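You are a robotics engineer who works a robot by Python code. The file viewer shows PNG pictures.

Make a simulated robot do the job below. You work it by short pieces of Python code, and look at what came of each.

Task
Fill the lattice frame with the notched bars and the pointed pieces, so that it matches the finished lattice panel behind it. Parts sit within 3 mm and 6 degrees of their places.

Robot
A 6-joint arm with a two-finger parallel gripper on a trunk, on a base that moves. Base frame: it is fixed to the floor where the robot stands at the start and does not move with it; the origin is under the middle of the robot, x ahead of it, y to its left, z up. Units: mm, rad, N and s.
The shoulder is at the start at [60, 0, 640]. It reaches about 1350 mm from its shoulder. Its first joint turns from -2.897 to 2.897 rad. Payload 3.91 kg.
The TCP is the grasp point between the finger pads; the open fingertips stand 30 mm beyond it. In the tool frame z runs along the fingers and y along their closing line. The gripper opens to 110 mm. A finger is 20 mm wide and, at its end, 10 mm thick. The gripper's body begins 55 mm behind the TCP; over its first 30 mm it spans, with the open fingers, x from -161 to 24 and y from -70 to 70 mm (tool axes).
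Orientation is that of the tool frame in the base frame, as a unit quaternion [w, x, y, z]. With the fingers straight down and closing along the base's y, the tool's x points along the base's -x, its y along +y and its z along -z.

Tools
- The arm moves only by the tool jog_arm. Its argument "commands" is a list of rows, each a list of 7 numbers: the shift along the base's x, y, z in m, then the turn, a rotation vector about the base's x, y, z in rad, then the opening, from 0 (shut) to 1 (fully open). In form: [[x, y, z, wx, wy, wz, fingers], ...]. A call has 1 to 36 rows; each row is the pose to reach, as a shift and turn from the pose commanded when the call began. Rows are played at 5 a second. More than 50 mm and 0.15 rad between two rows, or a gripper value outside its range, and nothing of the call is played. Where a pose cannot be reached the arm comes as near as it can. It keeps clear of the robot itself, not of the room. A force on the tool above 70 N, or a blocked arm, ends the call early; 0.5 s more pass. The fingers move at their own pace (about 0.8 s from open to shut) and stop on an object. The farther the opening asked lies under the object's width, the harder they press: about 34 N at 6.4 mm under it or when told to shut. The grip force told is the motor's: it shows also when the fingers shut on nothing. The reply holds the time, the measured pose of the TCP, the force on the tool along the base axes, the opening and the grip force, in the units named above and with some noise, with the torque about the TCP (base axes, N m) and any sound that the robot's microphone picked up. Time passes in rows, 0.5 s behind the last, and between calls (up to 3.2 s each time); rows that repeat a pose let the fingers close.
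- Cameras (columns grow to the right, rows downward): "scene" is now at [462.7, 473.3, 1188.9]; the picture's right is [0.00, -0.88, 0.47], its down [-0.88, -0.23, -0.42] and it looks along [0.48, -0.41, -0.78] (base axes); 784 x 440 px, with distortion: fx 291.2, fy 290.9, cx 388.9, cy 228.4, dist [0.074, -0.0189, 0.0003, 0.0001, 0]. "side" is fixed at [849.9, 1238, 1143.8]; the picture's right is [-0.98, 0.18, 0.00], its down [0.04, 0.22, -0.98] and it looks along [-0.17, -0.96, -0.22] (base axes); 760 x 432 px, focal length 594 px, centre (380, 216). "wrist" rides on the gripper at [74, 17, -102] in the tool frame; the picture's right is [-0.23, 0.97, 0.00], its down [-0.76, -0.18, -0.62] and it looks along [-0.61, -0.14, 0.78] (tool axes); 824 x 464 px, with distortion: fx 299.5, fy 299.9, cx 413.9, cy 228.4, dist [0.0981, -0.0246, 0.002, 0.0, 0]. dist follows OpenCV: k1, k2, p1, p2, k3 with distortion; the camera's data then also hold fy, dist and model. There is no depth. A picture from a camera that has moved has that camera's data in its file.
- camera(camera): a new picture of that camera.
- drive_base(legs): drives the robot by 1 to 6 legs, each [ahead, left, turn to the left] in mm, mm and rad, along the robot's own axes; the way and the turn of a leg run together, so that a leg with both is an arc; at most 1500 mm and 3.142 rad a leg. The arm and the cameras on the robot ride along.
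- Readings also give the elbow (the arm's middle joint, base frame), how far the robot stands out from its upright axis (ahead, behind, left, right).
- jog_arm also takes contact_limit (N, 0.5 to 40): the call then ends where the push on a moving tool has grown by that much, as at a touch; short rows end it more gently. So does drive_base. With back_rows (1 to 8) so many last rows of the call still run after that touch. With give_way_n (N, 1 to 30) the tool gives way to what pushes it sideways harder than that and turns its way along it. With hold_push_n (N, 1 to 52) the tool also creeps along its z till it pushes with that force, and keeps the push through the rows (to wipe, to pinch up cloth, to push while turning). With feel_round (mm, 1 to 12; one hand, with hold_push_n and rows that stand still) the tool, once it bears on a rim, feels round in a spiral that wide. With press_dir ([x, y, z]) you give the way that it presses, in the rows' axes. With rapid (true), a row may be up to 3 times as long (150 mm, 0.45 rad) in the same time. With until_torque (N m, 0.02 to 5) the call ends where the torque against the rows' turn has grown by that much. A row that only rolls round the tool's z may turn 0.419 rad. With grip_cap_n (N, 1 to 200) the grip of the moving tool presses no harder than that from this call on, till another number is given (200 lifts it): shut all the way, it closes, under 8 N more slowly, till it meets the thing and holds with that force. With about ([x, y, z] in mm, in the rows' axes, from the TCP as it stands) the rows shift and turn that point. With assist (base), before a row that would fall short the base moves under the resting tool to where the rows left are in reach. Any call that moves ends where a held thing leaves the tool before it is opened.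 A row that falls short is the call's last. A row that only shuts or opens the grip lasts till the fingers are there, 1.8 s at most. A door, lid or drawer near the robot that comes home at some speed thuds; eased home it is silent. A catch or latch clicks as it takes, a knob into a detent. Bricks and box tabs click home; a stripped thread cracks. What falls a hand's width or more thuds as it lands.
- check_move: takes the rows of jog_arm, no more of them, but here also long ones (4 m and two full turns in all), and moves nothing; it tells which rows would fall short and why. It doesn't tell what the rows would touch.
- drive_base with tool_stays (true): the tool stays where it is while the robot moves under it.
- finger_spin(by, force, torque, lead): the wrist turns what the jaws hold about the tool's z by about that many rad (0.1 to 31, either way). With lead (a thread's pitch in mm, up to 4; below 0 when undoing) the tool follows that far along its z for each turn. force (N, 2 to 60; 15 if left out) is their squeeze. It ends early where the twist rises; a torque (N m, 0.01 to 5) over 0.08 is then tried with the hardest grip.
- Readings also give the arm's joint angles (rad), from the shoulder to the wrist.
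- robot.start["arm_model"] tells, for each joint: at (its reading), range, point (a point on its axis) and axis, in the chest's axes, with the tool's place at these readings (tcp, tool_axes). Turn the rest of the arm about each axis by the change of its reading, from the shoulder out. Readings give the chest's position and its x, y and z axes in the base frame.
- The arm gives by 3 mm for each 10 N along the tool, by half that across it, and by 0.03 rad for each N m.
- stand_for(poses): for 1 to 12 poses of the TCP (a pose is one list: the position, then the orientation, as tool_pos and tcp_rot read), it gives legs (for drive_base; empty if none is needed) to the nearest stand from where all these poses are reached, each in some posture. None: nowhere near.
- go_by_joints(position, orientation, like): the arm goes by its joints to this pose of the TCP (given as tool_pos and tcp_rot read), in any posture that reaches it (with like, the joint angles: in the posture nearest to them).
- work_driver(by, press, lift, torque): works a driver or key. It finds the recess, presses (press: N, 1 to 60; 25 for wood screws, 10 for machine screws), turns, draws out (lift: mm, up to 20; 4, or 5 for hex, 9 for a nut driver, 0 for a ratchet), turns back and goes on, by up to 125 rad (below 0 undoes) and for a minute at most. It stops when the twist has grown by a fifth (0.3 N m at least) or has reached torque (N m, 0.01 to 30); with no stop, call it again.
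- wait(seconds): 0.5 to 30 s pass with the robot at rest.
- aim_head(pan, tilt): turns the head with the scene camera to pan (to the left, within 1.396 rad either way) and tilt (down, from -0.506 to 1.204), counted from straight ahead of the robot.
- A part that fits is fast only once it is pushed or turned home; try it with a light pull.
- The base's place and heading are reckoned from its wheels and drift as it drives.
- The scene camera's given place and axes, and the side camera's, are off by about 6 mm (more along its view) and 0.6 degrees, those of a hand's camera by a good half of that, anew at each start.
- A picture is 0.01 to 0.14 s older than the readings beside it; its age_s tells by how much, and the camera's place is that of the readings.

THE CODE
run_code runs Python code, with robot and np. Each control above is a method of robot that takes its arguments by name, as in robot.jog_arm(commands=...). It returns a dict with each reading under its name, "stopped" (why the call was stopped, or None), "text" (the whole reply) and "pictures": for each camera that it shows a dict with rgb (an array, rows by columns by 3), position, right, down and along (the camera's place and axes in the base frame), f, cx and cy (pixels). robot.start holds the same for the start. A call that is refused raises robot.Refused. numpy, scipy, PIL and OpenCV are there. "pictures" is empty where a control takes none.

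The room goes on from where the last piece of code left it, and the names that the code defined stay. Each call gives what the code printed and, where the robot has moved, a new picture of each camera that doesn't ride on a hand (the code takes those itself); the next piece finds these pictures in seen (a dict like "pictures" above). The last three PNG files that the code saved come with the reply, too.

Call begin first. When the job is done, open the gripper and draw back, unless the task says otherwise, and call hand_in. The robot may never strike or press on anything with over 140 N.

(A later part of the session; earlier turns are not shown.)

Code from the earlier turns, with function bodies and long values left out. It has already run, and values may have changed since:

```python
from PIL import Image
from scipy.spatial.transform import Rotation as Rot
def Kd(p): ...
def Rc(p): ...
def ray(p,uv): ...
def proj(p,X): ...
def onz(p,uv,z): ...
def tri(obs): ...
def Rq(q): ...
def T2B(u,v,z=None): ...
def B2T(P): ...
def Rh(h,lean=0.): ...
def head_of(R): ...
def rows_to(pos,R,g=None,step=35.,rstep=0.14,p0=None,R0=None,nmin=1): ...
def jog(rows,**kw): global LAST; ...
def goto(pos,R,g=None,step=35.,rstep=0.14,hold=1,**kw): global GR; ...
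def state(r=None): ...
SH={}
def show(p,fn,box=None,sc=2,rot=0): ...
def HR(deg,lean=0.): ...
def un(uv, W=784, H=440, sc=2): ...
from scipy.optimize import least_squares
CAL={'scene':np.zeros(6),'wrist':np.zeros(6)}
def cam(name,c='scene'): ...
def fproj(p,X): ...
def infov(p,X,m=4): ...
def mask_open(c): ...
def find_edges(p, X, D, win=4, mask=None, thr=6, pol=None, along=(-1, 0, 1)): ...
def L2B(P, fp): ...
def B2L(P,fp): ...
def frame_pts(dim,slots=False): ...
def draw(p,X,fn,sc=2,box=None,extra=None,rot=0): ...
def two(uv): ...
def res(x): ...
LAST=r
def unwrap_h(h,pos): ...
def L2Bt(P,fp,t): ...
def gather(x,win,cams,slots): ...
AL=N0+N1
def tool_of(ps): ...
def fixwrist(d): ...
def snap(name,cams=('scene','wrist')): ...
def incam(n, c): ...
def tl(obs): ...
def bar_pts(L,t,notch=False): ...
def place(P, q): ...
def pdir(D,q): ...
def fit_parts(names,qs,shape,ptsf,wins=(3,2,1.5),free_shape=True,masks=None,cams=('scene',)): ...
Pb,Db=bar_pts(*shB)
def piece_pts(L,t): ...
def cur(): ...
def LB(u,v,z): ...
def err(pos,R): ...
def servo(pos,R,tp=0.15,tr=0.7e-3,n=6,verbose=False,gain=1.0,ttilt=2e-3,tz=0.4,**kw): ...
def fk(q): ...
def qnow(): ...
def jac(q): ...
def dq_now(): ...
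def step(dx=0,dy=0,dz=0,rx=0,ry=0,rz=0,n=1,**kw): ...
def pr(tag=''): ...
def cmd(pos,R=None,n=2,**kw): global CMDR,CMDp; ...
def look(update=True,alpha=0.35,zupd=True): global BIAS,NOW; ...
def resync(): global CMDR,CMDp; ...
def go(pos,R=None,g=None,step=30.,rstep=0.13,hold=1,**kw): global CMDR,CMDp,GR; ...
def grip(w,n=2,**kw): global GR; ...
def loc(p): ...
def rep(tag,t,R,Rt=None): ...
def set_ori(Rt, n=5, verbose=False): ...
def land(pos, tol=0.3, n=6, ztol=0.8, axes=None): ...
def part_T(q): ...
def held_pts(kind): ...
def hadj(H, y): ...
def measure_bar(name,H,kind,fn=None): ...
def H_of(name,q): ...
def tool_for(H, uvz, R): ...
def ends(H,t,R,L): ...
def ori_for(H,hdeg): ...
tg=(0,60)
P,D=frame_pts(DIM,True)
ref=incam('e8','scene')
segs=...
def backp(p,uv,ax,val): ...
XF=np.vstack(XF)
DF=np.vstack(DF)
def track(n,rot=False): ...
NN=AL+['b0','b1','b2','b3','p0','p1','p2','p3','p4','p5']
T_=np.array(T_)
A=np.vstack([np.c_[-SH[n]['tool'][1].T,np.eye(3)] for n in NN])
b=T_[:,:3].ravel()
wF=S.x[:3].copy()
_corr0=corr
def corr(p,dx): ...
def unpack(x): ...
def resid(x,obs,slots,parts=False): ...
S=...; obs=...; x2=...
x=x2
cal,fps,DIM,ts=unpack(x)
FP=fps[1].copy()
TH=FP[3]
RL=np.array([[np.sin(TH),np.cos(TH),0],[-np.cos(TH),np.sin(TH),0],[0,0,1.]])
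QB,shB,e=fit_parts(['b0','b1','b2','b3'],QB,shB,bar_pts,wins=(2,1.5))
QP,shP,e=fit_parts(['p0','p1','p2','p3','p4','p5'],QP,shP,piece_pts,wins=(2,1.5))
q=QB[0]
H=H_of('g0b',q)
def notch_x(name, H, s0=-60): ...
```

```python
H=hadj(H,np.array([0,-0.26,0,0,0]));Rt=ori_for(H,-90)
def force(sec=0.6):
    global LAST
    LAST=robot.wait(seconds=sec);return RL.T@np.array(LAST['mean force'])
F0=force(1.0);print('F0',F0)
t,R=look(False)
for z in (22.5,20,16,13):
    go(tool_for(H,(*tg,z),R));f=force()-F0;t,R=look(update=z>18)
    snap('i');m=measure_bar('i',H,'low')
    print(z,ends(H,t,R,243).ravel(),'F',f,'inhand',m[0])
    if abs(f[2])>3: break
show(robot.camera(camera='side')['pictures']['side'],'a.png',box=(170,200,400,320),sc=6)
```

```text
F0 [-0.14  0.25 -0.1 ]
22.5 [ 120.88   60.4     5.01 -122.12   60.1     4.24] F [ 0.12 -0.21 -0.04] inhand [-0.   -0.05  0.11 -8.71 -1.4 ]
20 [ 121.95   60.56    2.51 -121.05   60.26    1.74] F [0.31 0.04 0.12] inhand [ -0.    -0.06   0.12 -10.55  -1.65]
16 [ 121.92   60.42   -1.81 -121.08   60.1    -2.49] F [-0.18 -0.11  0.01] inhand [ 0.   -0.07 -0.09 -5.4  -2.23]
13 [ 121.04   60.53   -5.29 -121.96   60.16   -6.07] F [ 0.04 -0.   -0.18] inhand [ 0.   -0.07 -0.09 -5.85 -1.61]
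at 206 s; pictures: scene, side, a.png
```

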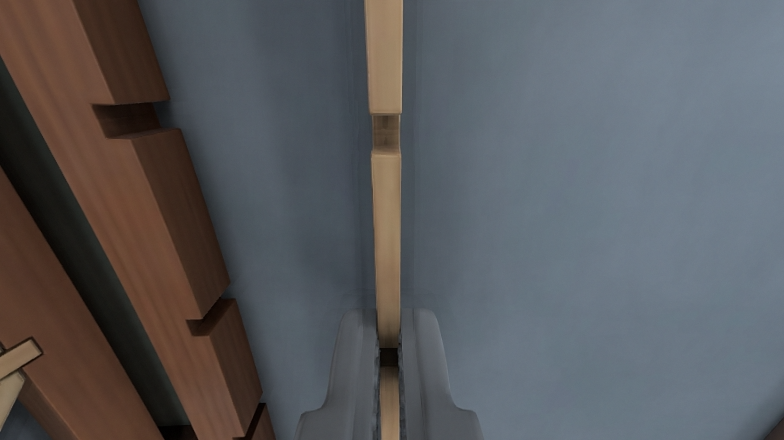

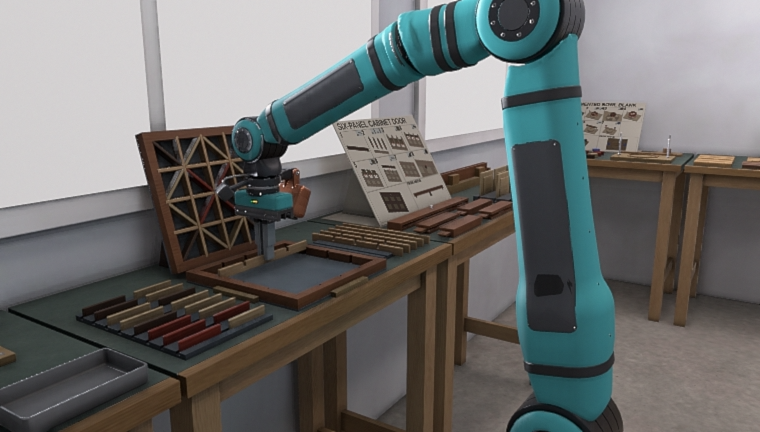

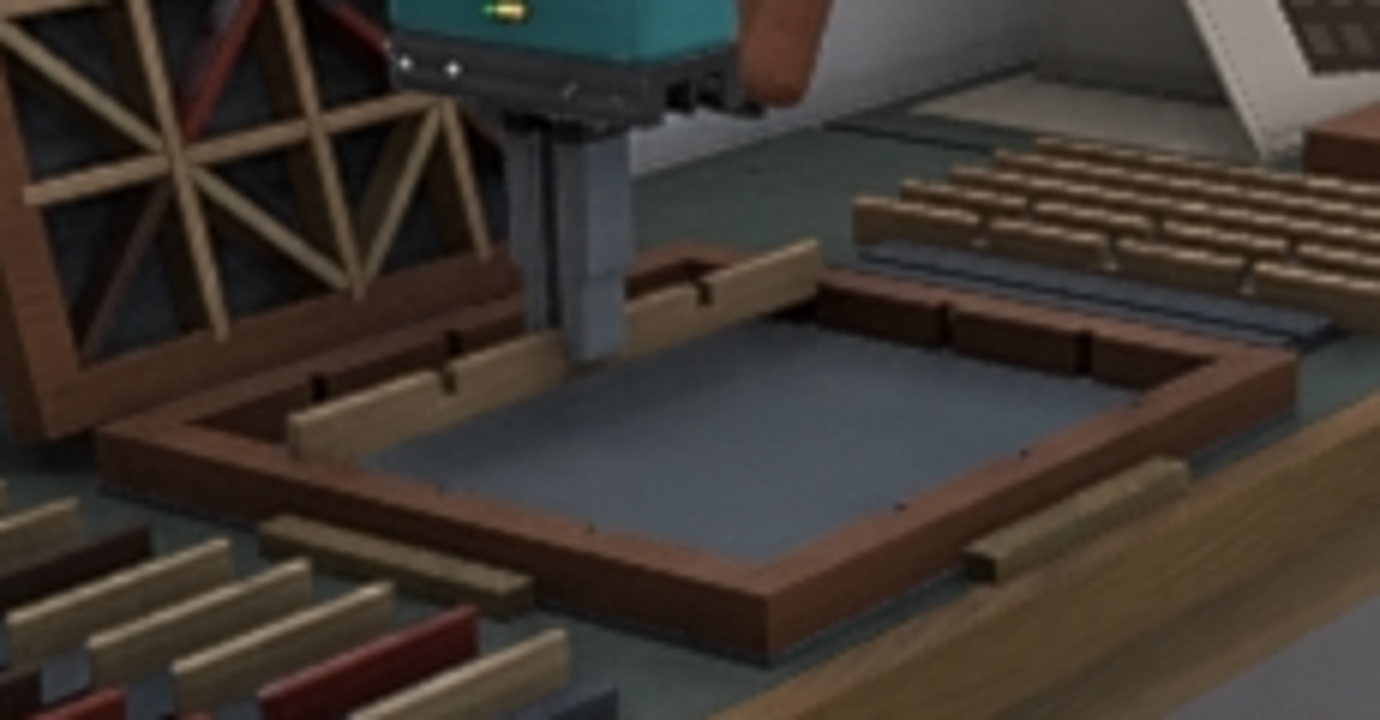

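```python
def seat(H,tg,L,tol=0.22,n=12,zt=0.0,verbose=True):
    t,R=look(False)
    for i in range(n):
        go(tool_for(H,(*tg,zt+2.6),R),hold=0);look(alpha=0.25)
        go(tool_for(H,(*tg,zt),R));t,R=look(alpha=0.25,zupd=False)
        E=ends(H,t,R,L);c=E.mean(0);e=c[:2]-np.array(tg)
        if verbose: print('  seat',i,c,RL.T@np.array(LAST['ft_force']))
        if abs(e).max()<tol+0.01*i and c[2]<-17.3: break
    return t,R
for z in (9,5):
    go(tool_for(H,(*tg,z),R));f=force()-F0;t,R=look();print(z,ends(H,t,R,243).ravel(),'F',f)
t,R=seat(H,tg,243);print(ends(H,t,R,243).ravel(),force()-F0)
grip(14,n=4);t,R=look(False);rep('open',t,R,Rt)
go(t+[0,0,25],step=12);go(LB(20,30,130));look();snap('v1')
Q,sh,e=fit_parts(['v1'],[(0,60,0,0)],shB,bar_pts,wins=(2.5,1.5),free_shape=False,cams=('scene','wrist'));print(Q[0,:3],Q[0,3]*1e3,e)
draw(cam('v1'),L2B(place(Pb,Q[0]),FP),'a.png')
```

```text
9 [ 121.07   59.89   -9.19 -121.93   59.59   -9.96] F [ 0.39 -0.01 -0.4 ]
5 [ 121.06   59.72  -12.99 -121.94   59.39  -13.76] F [0.11 0.49 0.23]
  seat 0 [  0.51  59.76 -17.39] [-0.18  0.79  0.3 ]
  seat 1 [  0.53  60.11 -17.9 ] [-0.4   0.44  0.7 ]
  seat 2 [ -0.36  60.34 -17.65] [-0.22 -0.06 -0.2 ]
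  seat 3 [ -0.25  60.45 -17.58] [ 0.12 -0.57  1.9 ]
  seat 4 [ -0.14  59.86 -16.97] [-0.36 -0.2   0.5 ]
  seat 5 [ -0.15  60.26 -17.64] [0.33 1.12 0.  ]
[ 121.35   60.45  -17.32 -121.65   60.07  -17.97] [ 0.32 -0.01 -0.03]
open at [ 0.51 60.48 21.  ] rot err [-3.65 -3.51  1.21] F [ 0.13 -0.13 -0.05] w 14.2 gf 0.1
[-0.19 60.29  0.  ] 1.2762044218364124 0.138144819064596
at 219 s; pictures: scene, side, a.png
```

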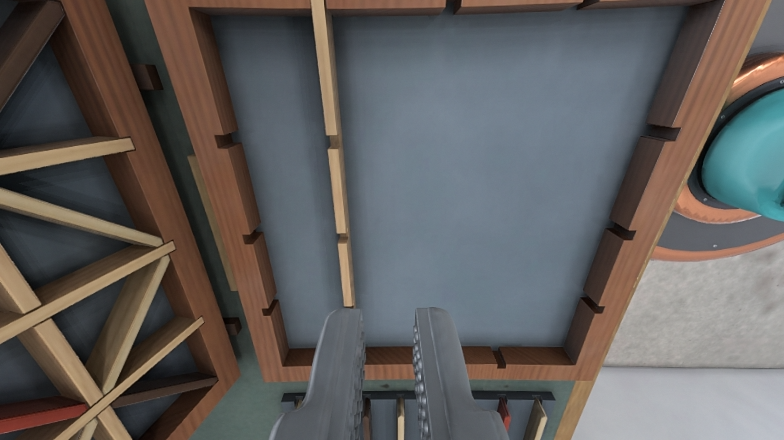

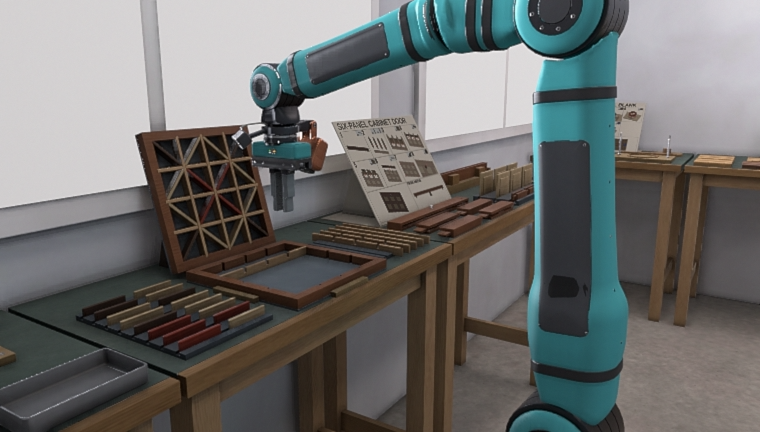

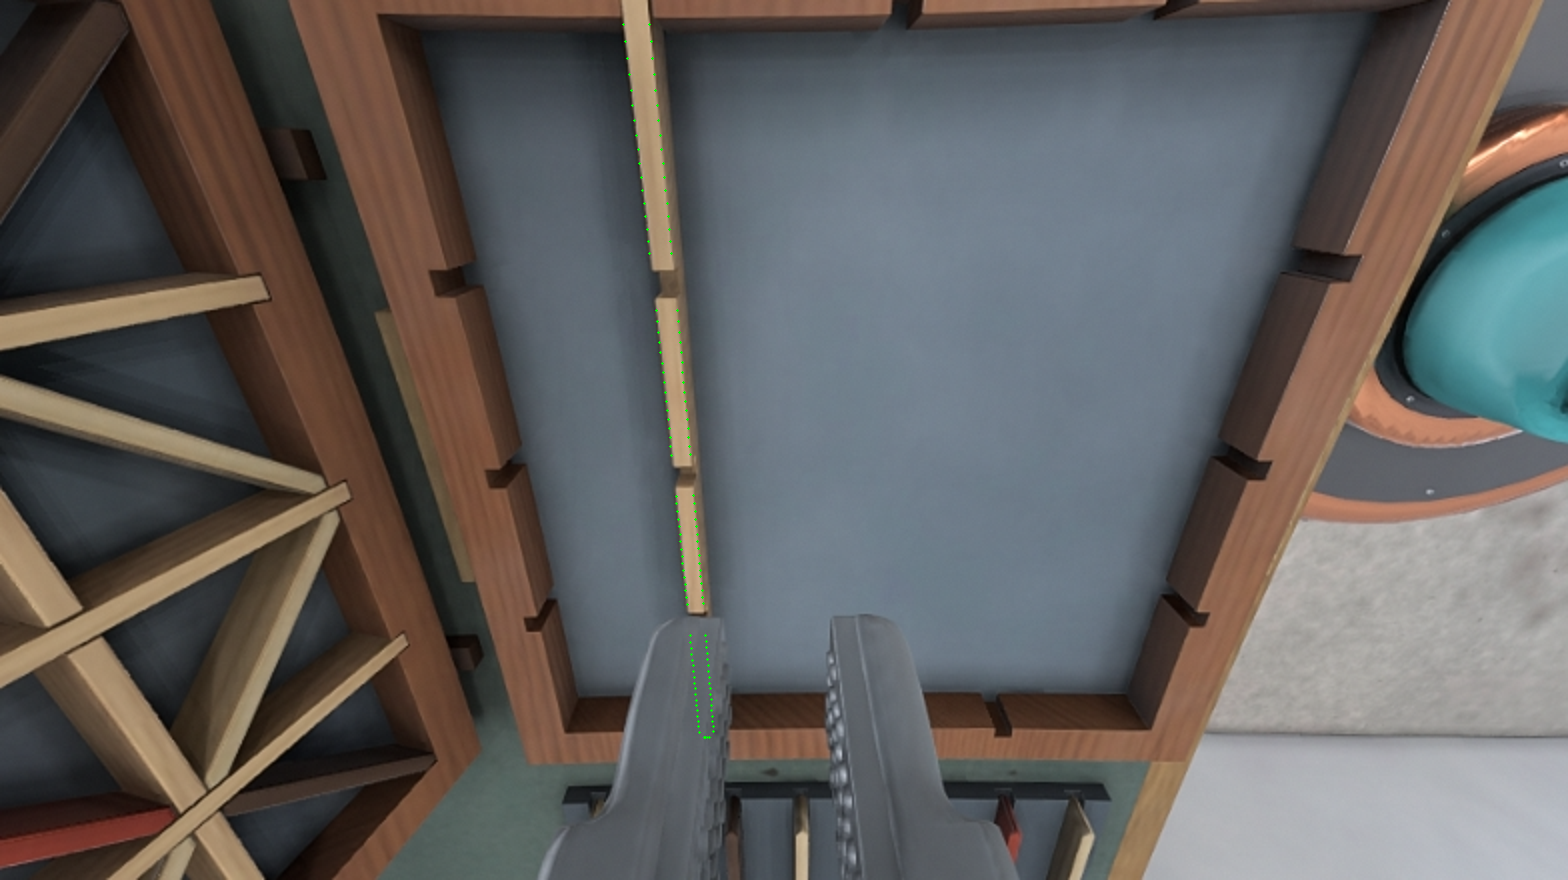

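```python
def pick_bar(k,kind,off=0.):
    q=QB[k];t,R=look(False)
    if loc(t)[2]<75: go(t+[0,0,80-loc(t)[2]])
    go(LB(q[0]-20,q[1]+off,80),HR(0),g=15/110);look()
    go(LB(q[0],q[1]+off,45));look();set_ori(HR(0))
    t,R,i=land(LB(q[0],q[1]+off,36),tol=0.8)
    t,R,i=land(LB(q[0],q[1]+off,21),tol=0.3,axes=R[:,1]);rep('round',t,R,HR(0))
    snap('ga');Ha=H_of('ga',q);m=measure_bar('ga',Ha,kind);print(' before',m)
    assert abs(m[0][1])<0.6
    grip(0,n=5);t,R=look(False);rep('shut',t,R,HR(0));snap('gb');H=H_of('gb',q)
    assert 4<LAST['gripper_width']<6.5
    go(LB(q[0],q[1]+off,29),step=4);look()
    go(LB(q[0],q[1]+off,70));t,R=look();rep('lift',t,R,HR(0));snap('gc')
    y,n,e=measure_bar('gc',H,kind,'a.png');H=hadj(H,np.array([0,y[1],0,0,y[4]]));print(' lifted',y,n,e,'H',H[0],'yaw',np.arctan2(H[1][1,0],H[1][0,0])*1e3)
    if kind=='low': print(' notches',notch_x('gc',H))
    return H
def hover_bar(H,tg,hdeg,kind):
    Rt=ori_for(H,hdeg)
    c=loc(tool_for(H,(*tg,0),Rt))
    go(LB(100,0,80),HR(0));go(LB(c[0],min(c[1],30),80),Rt);look()
    go(tool_for(H,(*tg,40),Rt));look();t,R=set_ori(Rt)
    for z in (31,27,24):
        go(tool_for(H,(*tg,z),R));t,R=look();print(ends(H,t,R,243).ravel())
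    rep('hover',t,R,Rt);snap('h');m=measure_bar('h',H,kind);print(' inhand',m)
    return m[0]
def insert_bar(H,tg,kind,m0,zs=(20.5,16,13,9,5)):
    F0=force(1.0);t,R=look(False)
    for z in zs:
        go(tool_for(H,(*tg,z),R));f=force()-F0;t,R=look(update=z>18 or abs(f[2])<1)
        snap('i');m=measure_bar('i',H,kind)[0]-m0
        print(z,ends(H,t,R,243).ravel(),'F',f,'inhand',m)
        if abs(f[2])>2.5 or abs(m[3])>13: print('NOT IN');return False
    return True
def release(up=25):
    grip(14,n=4);t,R=look(False);go(t+[0,0,up],step=12)
H=pick_bar(1,'low');tg=(0,0.1);m0=hover_bar(H,tg,-90,'low');ok=insert_bar(H,tg,'low',m0)
show(robot.camera(camera='side')['pictures']['side'],'b.png',box=(170,200,400,320),sc=6)
```

```text
round at [219.91   0.93  21.48] rot err [-4.   -4.53  2.25] F [-0.44 -0.4  -0.5 ] w 14.2 gf 0.1
 before (array([0.  , 0.05, 0.16, 5.97, 0.19]), 68, np.float64(0.1327582406902129))
shut at [219.95   0.12  21.23] rot err [-4.8  -4.52  2.22] F [-0.01  0.34  0.19] w 5.0 gf 33.8
lift at [219.68   0.4   70.98] rot err [-5.49 -4.33  2.3 ] F [-0.01 -0.14 -0.4 ] w 5.0 gf 34.0
 lifted [-0.    0.09  0.95 -1.82  1.06] 68 0.14455453026230666 H [-0.05 -0.01 21.21] yaw 1.265250126756772
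 notches [[-3.05, 4.01], [-3.1, 3.92]]
[ 121.74   -0.83   13.81 -121.26   -1.24   12.22]
[ 121.82   -0.58    9.41 -121.17   -0.99    7.81]
[ 120.85   -0.41    6.92 -122.14   -0.82    5.28]
hover at [-0.86 -0.44 45.31] rot err [-6.46 -1.94  1.66] F [ 0.54 -0.59 -0.7 ] w 5.0 gf 34.2
 inhand (array([-0.  , -0.05,  0.42, -4.21,  0.78]), 70, np.float64(0.14216878439805491))
20.5 [ 121.     -0.12    3.41 -122.     -0.52    1.8 ] F [0.31 0.28 0.02] inhand [ 0.    0.01 -0.13  0.31  0.06]
16 [ 122.07    0.05   -0.88 -120.92   -0.33   -2.51] F [ 0.49 -0.22 -0.34] inhand [ 0.    0.   -0.32  5.   -0.92]
13 [ 122.07    0.2    -4.29 -120.92   -0.21   -5.91] F [ 0.03 -0.24 -0.14] inhand [ 0.   -0.   -0.36  1.38 -0.78]
9 [ 122.16    0.41   -8.39 -120.84    0.    -10.01] F [ 0.06 -0.09  0.05] inhand [ 0.   -0.02 -0.37  6.   -1.18]
5 [ 121.26    0.55  -12.03 -121.73    0.26  -13.48] F [2.04 0.16 0.6 ] inhand [ 0.   -0.03 -0.52  8.76 -1.43]
at 243 s; pictures: scene, side, a.png, b.png
```

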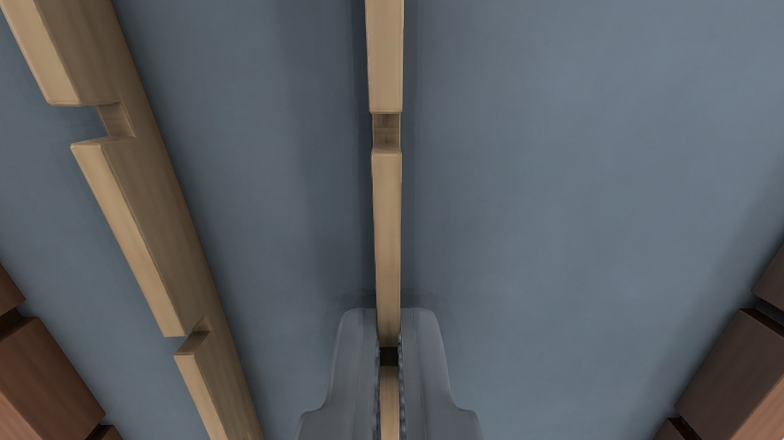

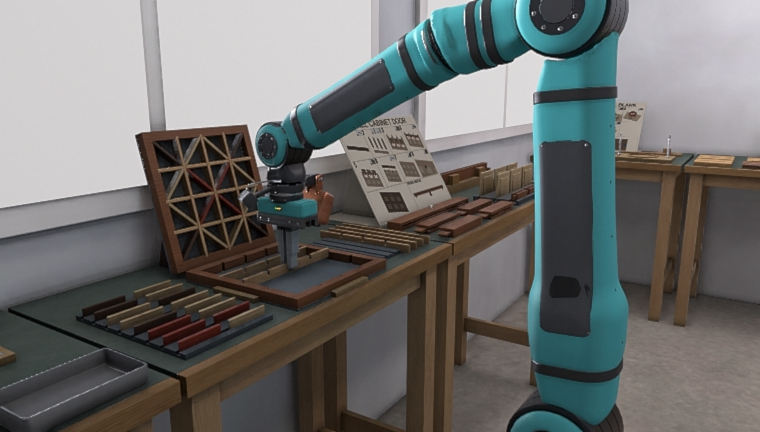

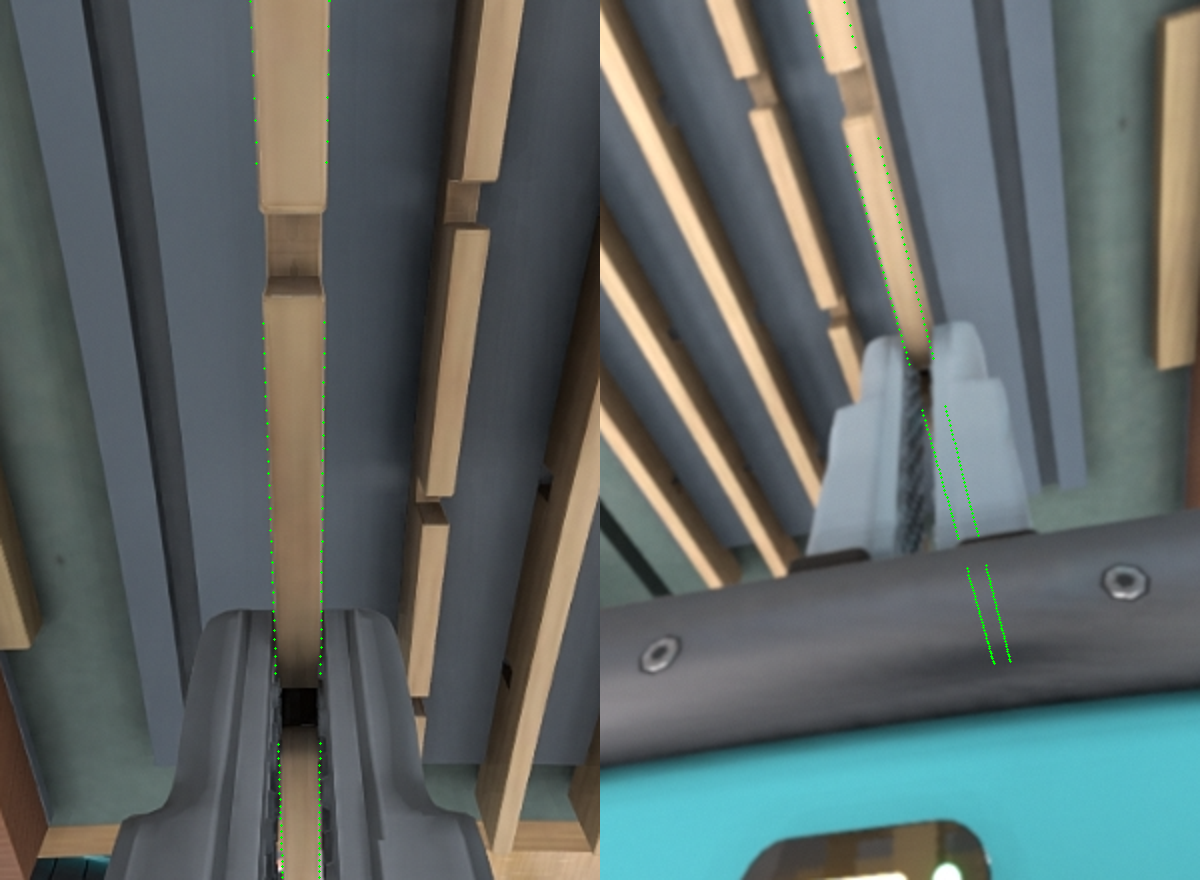

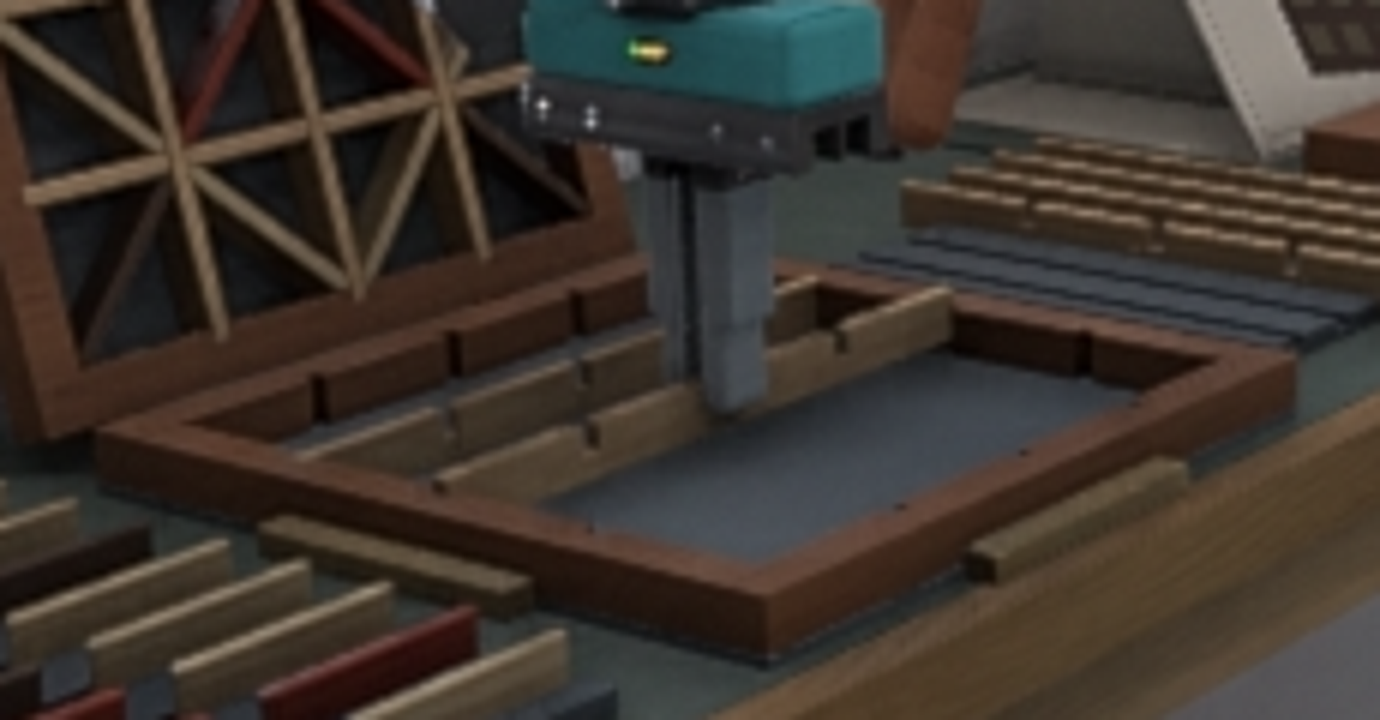

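```python
def fix_x(name,H):
    nx=notch_x(name,H);d=np.mean([np.mean(a) for a in nx if len(a)==2]);print(' notch shift',nx,d);return hadj(H,np.array([d,0,0,0,0]))
H=fix_x('i',H)
t,R=seat(H,tg,243);print(ends(H,t,R,243).ravel(),force());release()
H=pick_bar(2,'low');H=fix_x('gc',H);tg=(0,-60);m0=hover_bar(H,tg,-90,'low');ok=insert_bar(H,tg,'low',m0)
show(robot.camera(camera='side')['pictures']['side'],'a.png',box=(170,200,400,320),sc=6)
```

```text
notch shift [[-3.19, 4.04], [-3.21, 4.0]] 0.41000000000000003
  seat 0 [ -0.29   0.08 -17.94] [-0.63  0.1   1.2 ]
  seat 1 [  0.12   0.17 -17.89] [ 0.12 -0.57 -0.2 ]
[ 121.62    0.41  -17.29 -121.38   -0.07  -18.49] [ 0.06 -0.15  0.49]
round at [249.68   0.29  21.07] rot err [-3.76  2.48  0.24] F [ 0.26 -0.58  0.1 ] w 13.9 gf 0.1
 before (array([ 0.  , -0.07, -0.03,  4.35,  0.68]), 68, np.float64(0.11456158310155751))
shut at [249.76   0.59  20.46] rot err [-5.2   2.53  0.26] F [ 0.1  -0.08 -0.06] w 5.5 gf 34.0
lift at [248.42   0.86  70.37] rot err [-5.45  2.75  0.24] F [-0.42  0.16  0.  ] w 5.5 gf 34.1
 lifted [ 0.   -0.27  1.06  1.25  0.33] 68 0.1599880322624354 H [ 0.42  0.01 20.43] yaw 0.22162510704990362
 notches [[-3.25, 3.8], [-3.35, 3.71]]
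 notch shift [[-3.25, 3.8], [-3.35, 3.71]] 0.22749999999999992
[ 121.81  -59.59   14.14 -121.18  -60.03   12.38]
[ 121.76  -60.51   10.24 -121.23  -60.95    8.5 ]
[ 121.84  -60.35    6.84 -121.15  -60.79    5.1 ]
hover at [  0.83 -60.39  44.4 ] rot err [-3.81 -1.94  1.79] F [-0.22 -0.2  -1.  ] w 5.5 gf 33.6
 inhand (array([-0.  , -0.07,  0.69, -0.04, -0.33]), 68, np.float64(0.14029970705631553))
20.5 [ 121.86  -60.06    3.84 -121.13  -60.48    2.08] F [ 0.   -0.25  0.16] inhand [ 0.    0.01 -0.31  4.19  0.19]
16 [ 120.88  -59.86   -1.06 -122.11  -60.3    -2.82] F [ 0.07 -0.14  0.33] inhand [ 0.    0.02 -0.42  5.6   0.3 ]
13 [ 121.83  -59.74   -4.5  -121.17  -60.24   -6.1 ] F [-0.38  0.18  0.14] inhand [ 0.    0.   -0.47  6.16  0.1 ]
9 [ 121.87  -59.63   -8.37 -121.13  -60.05  -10.08] F [ 0.02 -0.06  0.05] inhand [ 0.   -0.   -0.45  6.99  0.03]
5 [ 121.79  -59.59  -12.28 -121.2   -59.93  -13.96] F [ 0.38 -0.12  0.14] inhand [ 0.   -0.   -0.54  8.85 -0.18]
at 278 s; pictures: scene, side, a.png
```

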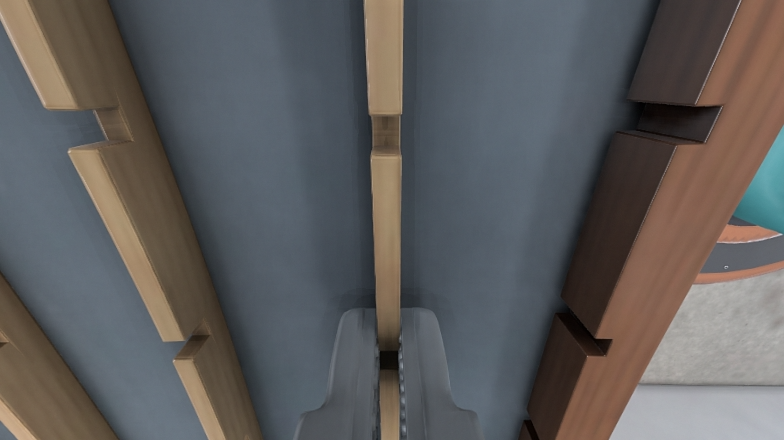

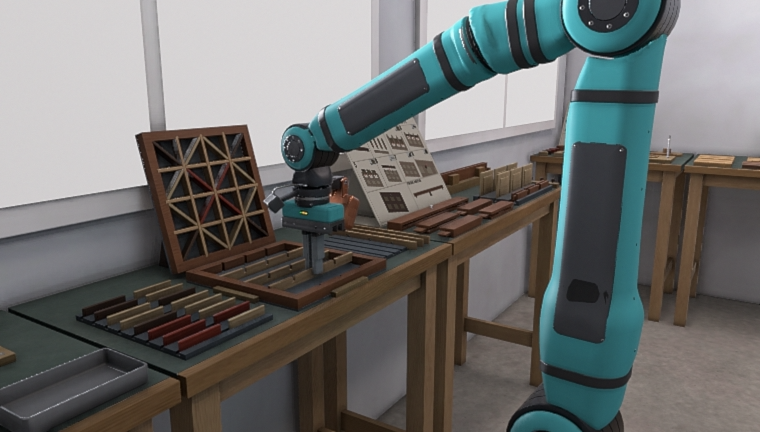

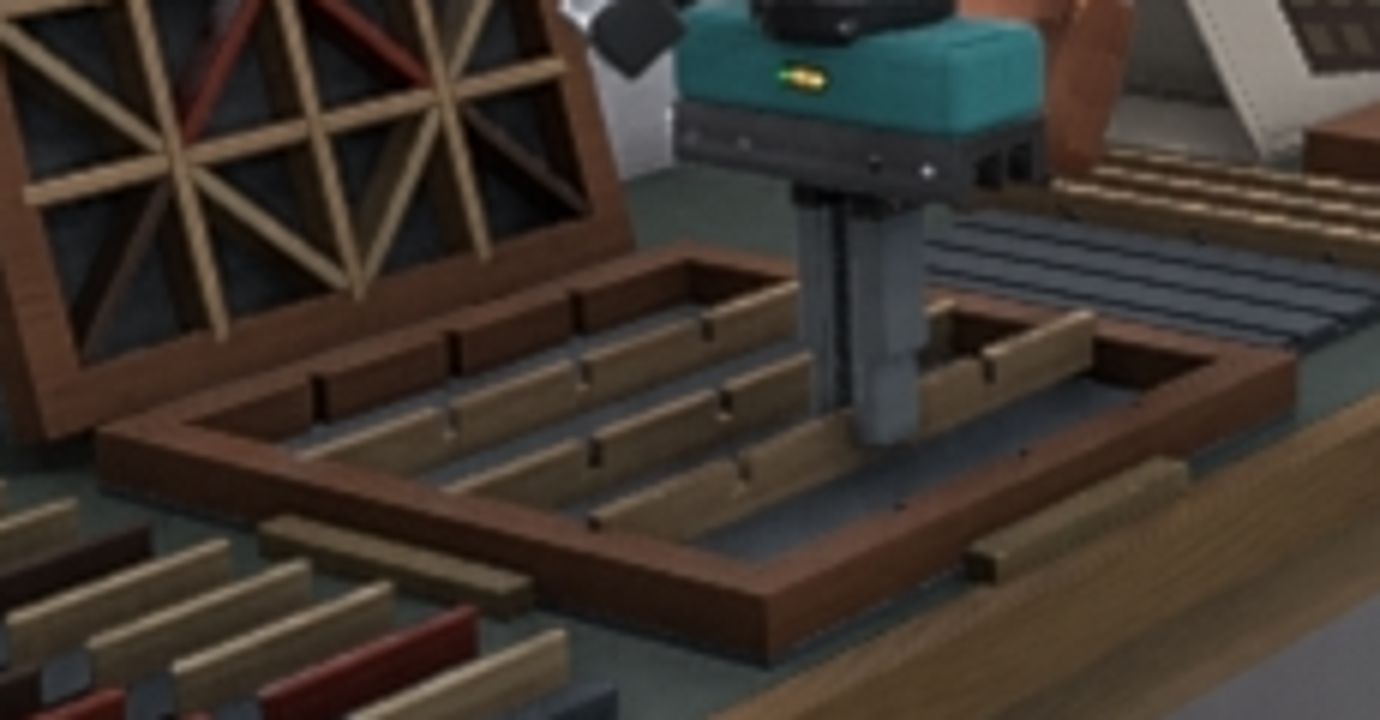

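```python
t,R=seat(H,tg,243);print(ends(H,t,R,243).ravel(),force());release()
go(LB(40,0,140),g=1.0);look();snap('v2');go(LB(0,30,140),HR(0));look();snap('v3');go(LB(-40,0,140),HR(90));look();snap('v4')
QL,sh,e=fit_parts(['v2','v3','v4'],[(0,60,0,0),(0,0,0,0),(0,-60,0,0)],shB,bar_pts,wins=(2.5,1.5),free_shape=False);print(np.c_[QL[:,:3],QL[:,3]*1e3],e)
draw(cam('v3'),np.vstack([L2B(place(Pb,q),FP) for q in QL]+[L2B(P,FP)]),'a.png')
```

```text
seat 0 [  0.23 -60.46 -17.66] [-0.09 -0.35  1.2 ]
  seat 1 [  0.19 -60.   -17.77] [0.52 0.47 1.9 ]
[ 121.69  -59.75  -17.21 -121.31  -60.25  -18.34] [-0.34 -0.37  0.54]
[[ -0.26  60.21   0.     1.95]
 [  0.24   0.11   0.     3.47]
 [  0.3  -59.93   0.     2.4 ]] 0.14093135760565603
at 290 s; pictures: scene, side, a.png
```

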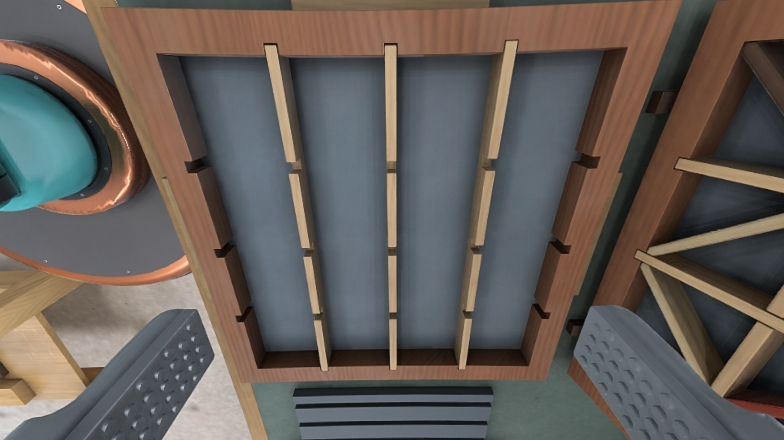

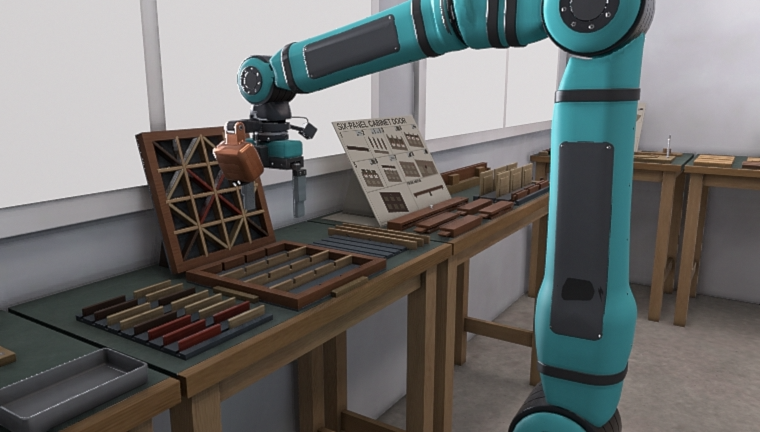

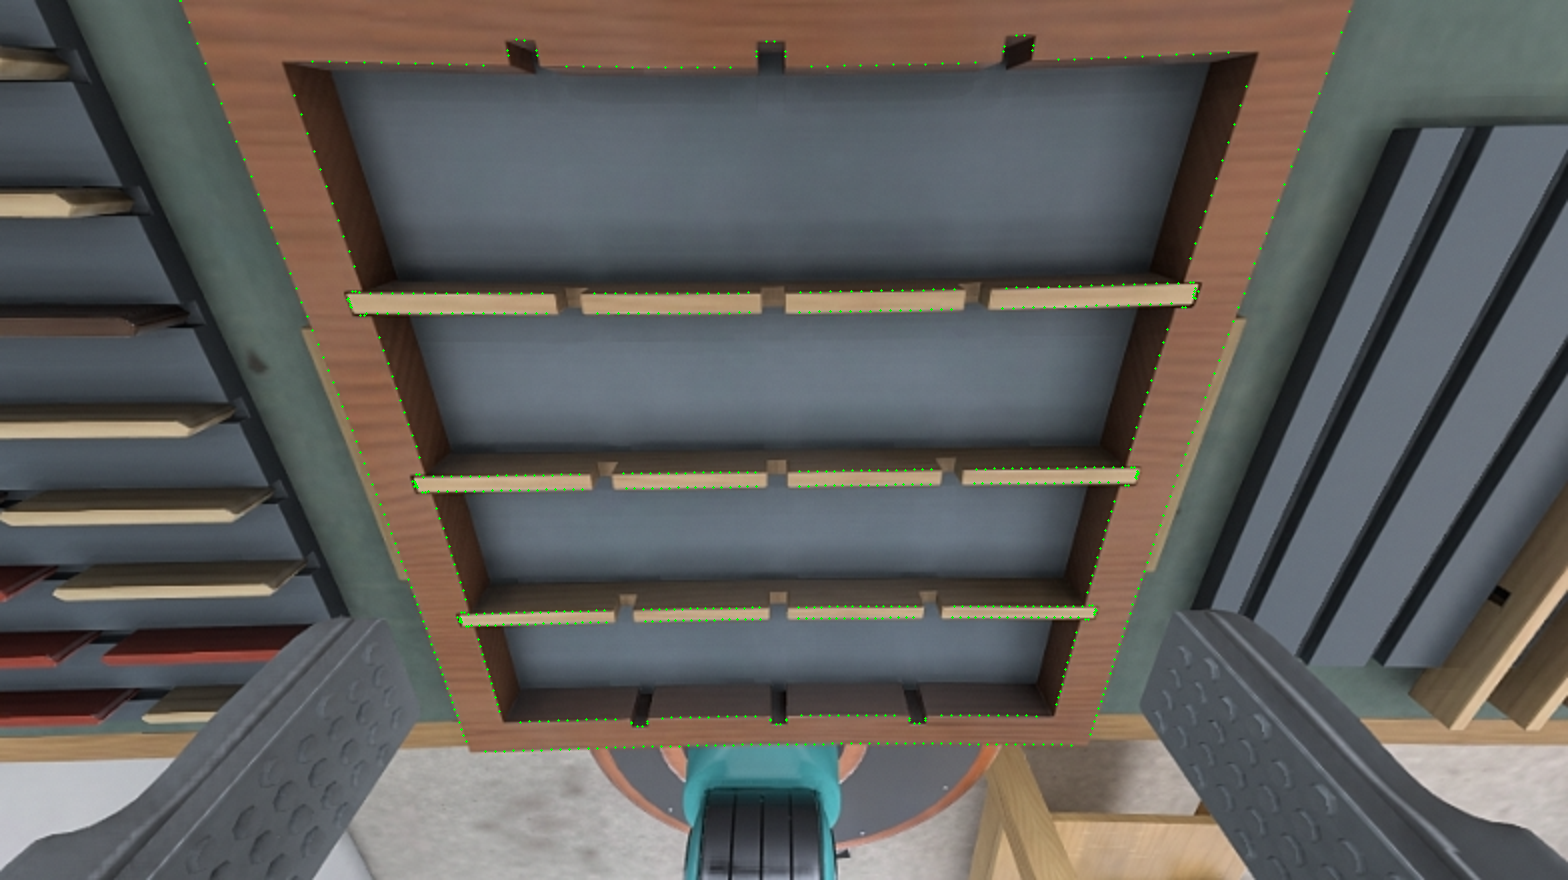

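```python
go(LB(60,-20,110),HR(0),g=15/110);look()
H=pick_bar(3,'up',-30.)
im=Image.new('RGB',(1500,1000))
for k,n in enumerate(('ga','gb','gc')):
    Hn=H_of(n,QB[3]) if n=='ga' else H
    Pn=np.array([(s_,yy,zz) for s_ in(56.5,63.5) for yy in(-3,) for zz in(-9,-12,-15,-18)])
    im.paste(draw(incam(n,'wrist'),Pn@Hn[1].T+Hn[0],None,sc=6,box=(350,30,433,196)),(500*k,0))
im.save('b.png')
```

```text
round at [279.8  -29.21  20.83] rot err [-3.22 -1.26  3.04] F [-0.07 -0.07  0.1 ] w 15.0 gf 0.1
 before (array([ 0.  , -0.01,  0.09,  4.73,  1.58]), 84, np.float64(0.10465412283368833))
shut at [279.88 -29.    20.54] rot err [-3.37 -1.24  3.11] F [ 0.05  0.15 -0.03] w 5.2 gf 34.1
lift at [280.77 -29.32  71.27] rot err [-5.35 -0.95  2.99] F [-0.01 -0.28  0.  ] w 5.2 gf 34.2
 lifted [ 0.   -0.11  0.64  0.61  1.15] 84 0.13323547289626517 H [-29.12  -0.03  20.42] yaw 2.4585724879976594
at 304 s; pictures: scene, side, a.png, b.png
```

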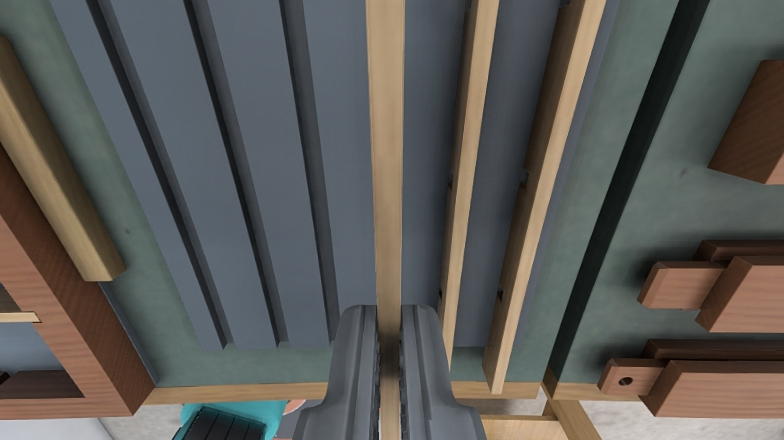

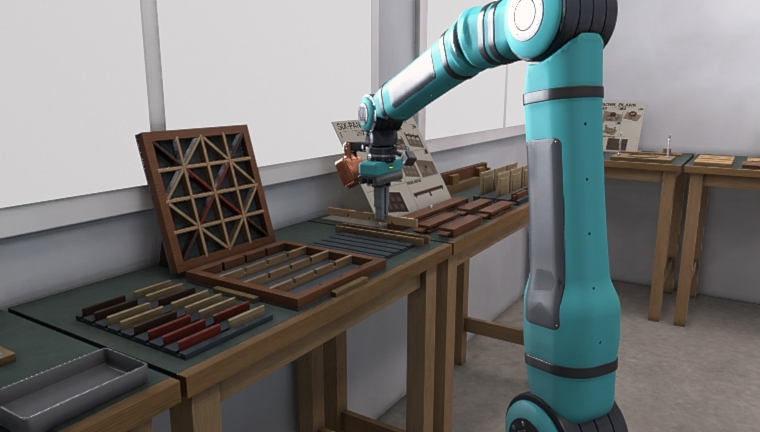

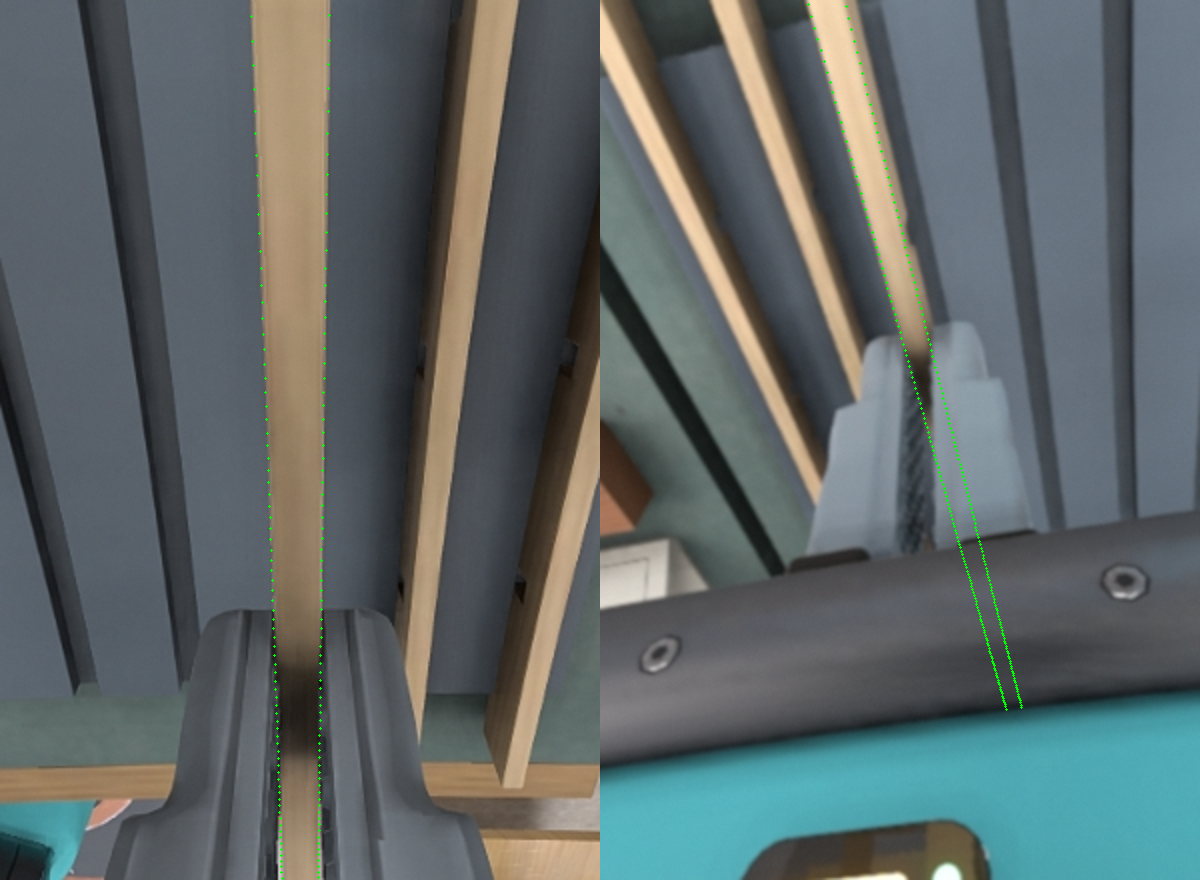

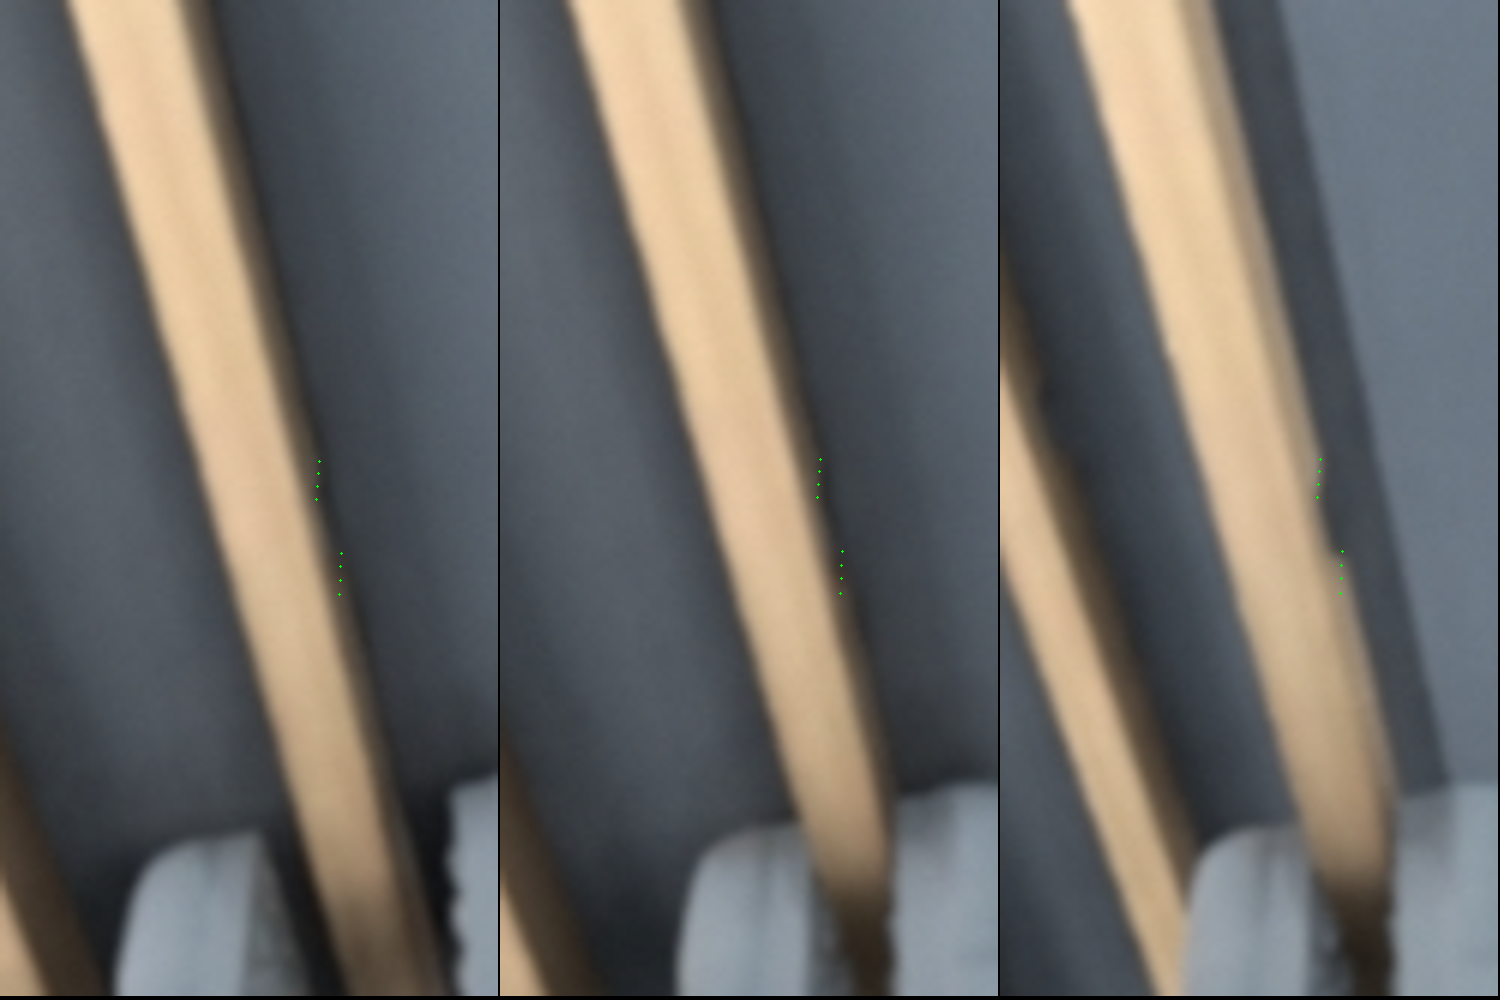

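```python
def clean(H):
    pitch=np.arctan2(-H[1][2,0],H[1][0,0])
    return np.array([H[0][0],0,H[0][2]]),Rot.from_euler('y',pitch).as_matrix()@np.diag([1,-1,-1.])
H=clean(H);H[0][0]+=0.1;print(H)
tg=(0.05,0.1);m0=hover_bar(H,tg,0,'up');ok=insert_bar(H,tg,'up',m0,zs=(21,16,13,10.5,7.5,5))
show(robot.camera(camera='side')['pictures']['side'],'a.png',box=(170,200,400,320),sc=6)
```

```text
(array([-29.02,   0.  ,  20.42]), array([[ 1.,  0.,  0.],
       [ 0., -1.,  0.],
       [ 0.,  0., -1.]]))
[  -0.34  121.25   12.08    0.4  -121.74   12.49]
[  -0.33  121.43    8.92    0.42 -121.57    9.21]
[  -0.26  121.47    5.6     0.48 -121.52    5.97]
hover at [  0.15 -28.92  44.34] rot err [-4.89 -1.25  3.06] F [ 0.05 -0.36 -0.1 ] w 5.2 gf 34.2
 inhand (array([-0.  ,  0.02,  0.87, -3.13, -0.8 ]), 84, np.float64(0.15744314012085164))
21 [  -0.25  121.62    2.9     0.5  -121.38    3.25] F [0.11 0.4  0.09] inhand [ 0.   -0.01 -0.03 -0.42 -0.1 ]
16 [  -0.07  121.77   -2.48    0.5  -121.23   -2.18] F [-0.29 -0.23  0.09] inhand [ 0.    0.02 -0.24  0.72 -1.12]
13 [  -0.13  121.87   -4.65    0.46 -121.13   -4.43] F [-0.07 -0.46  0.65] inhand [ 0.    0.01 -0.19 -1.12 -1.2 ]
10.5 [  -0.1   121.2    -7.79    0.52 -121.8    -7.46] F [-0.09  0.45  0.13] inhand [ 0.    0.01 -0.2   0.54 -1.22]
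7.5 [  -0.84  121.47  -10.45   -0.22 -121.53  -10.22] F [-0.06 -0.16  0.43] inhand [ 0.    0.02 -0.28  2.71 -1.07]
5 [  -0.79  121.64  -12.91   -0.11 -121.36  -12.53] F [ 0.07 -0.3  -0.11] inhand [ 0.    0.01 -0.3   5.33 -1.06]
at 318 s; pictures: scene, side, a.png
```

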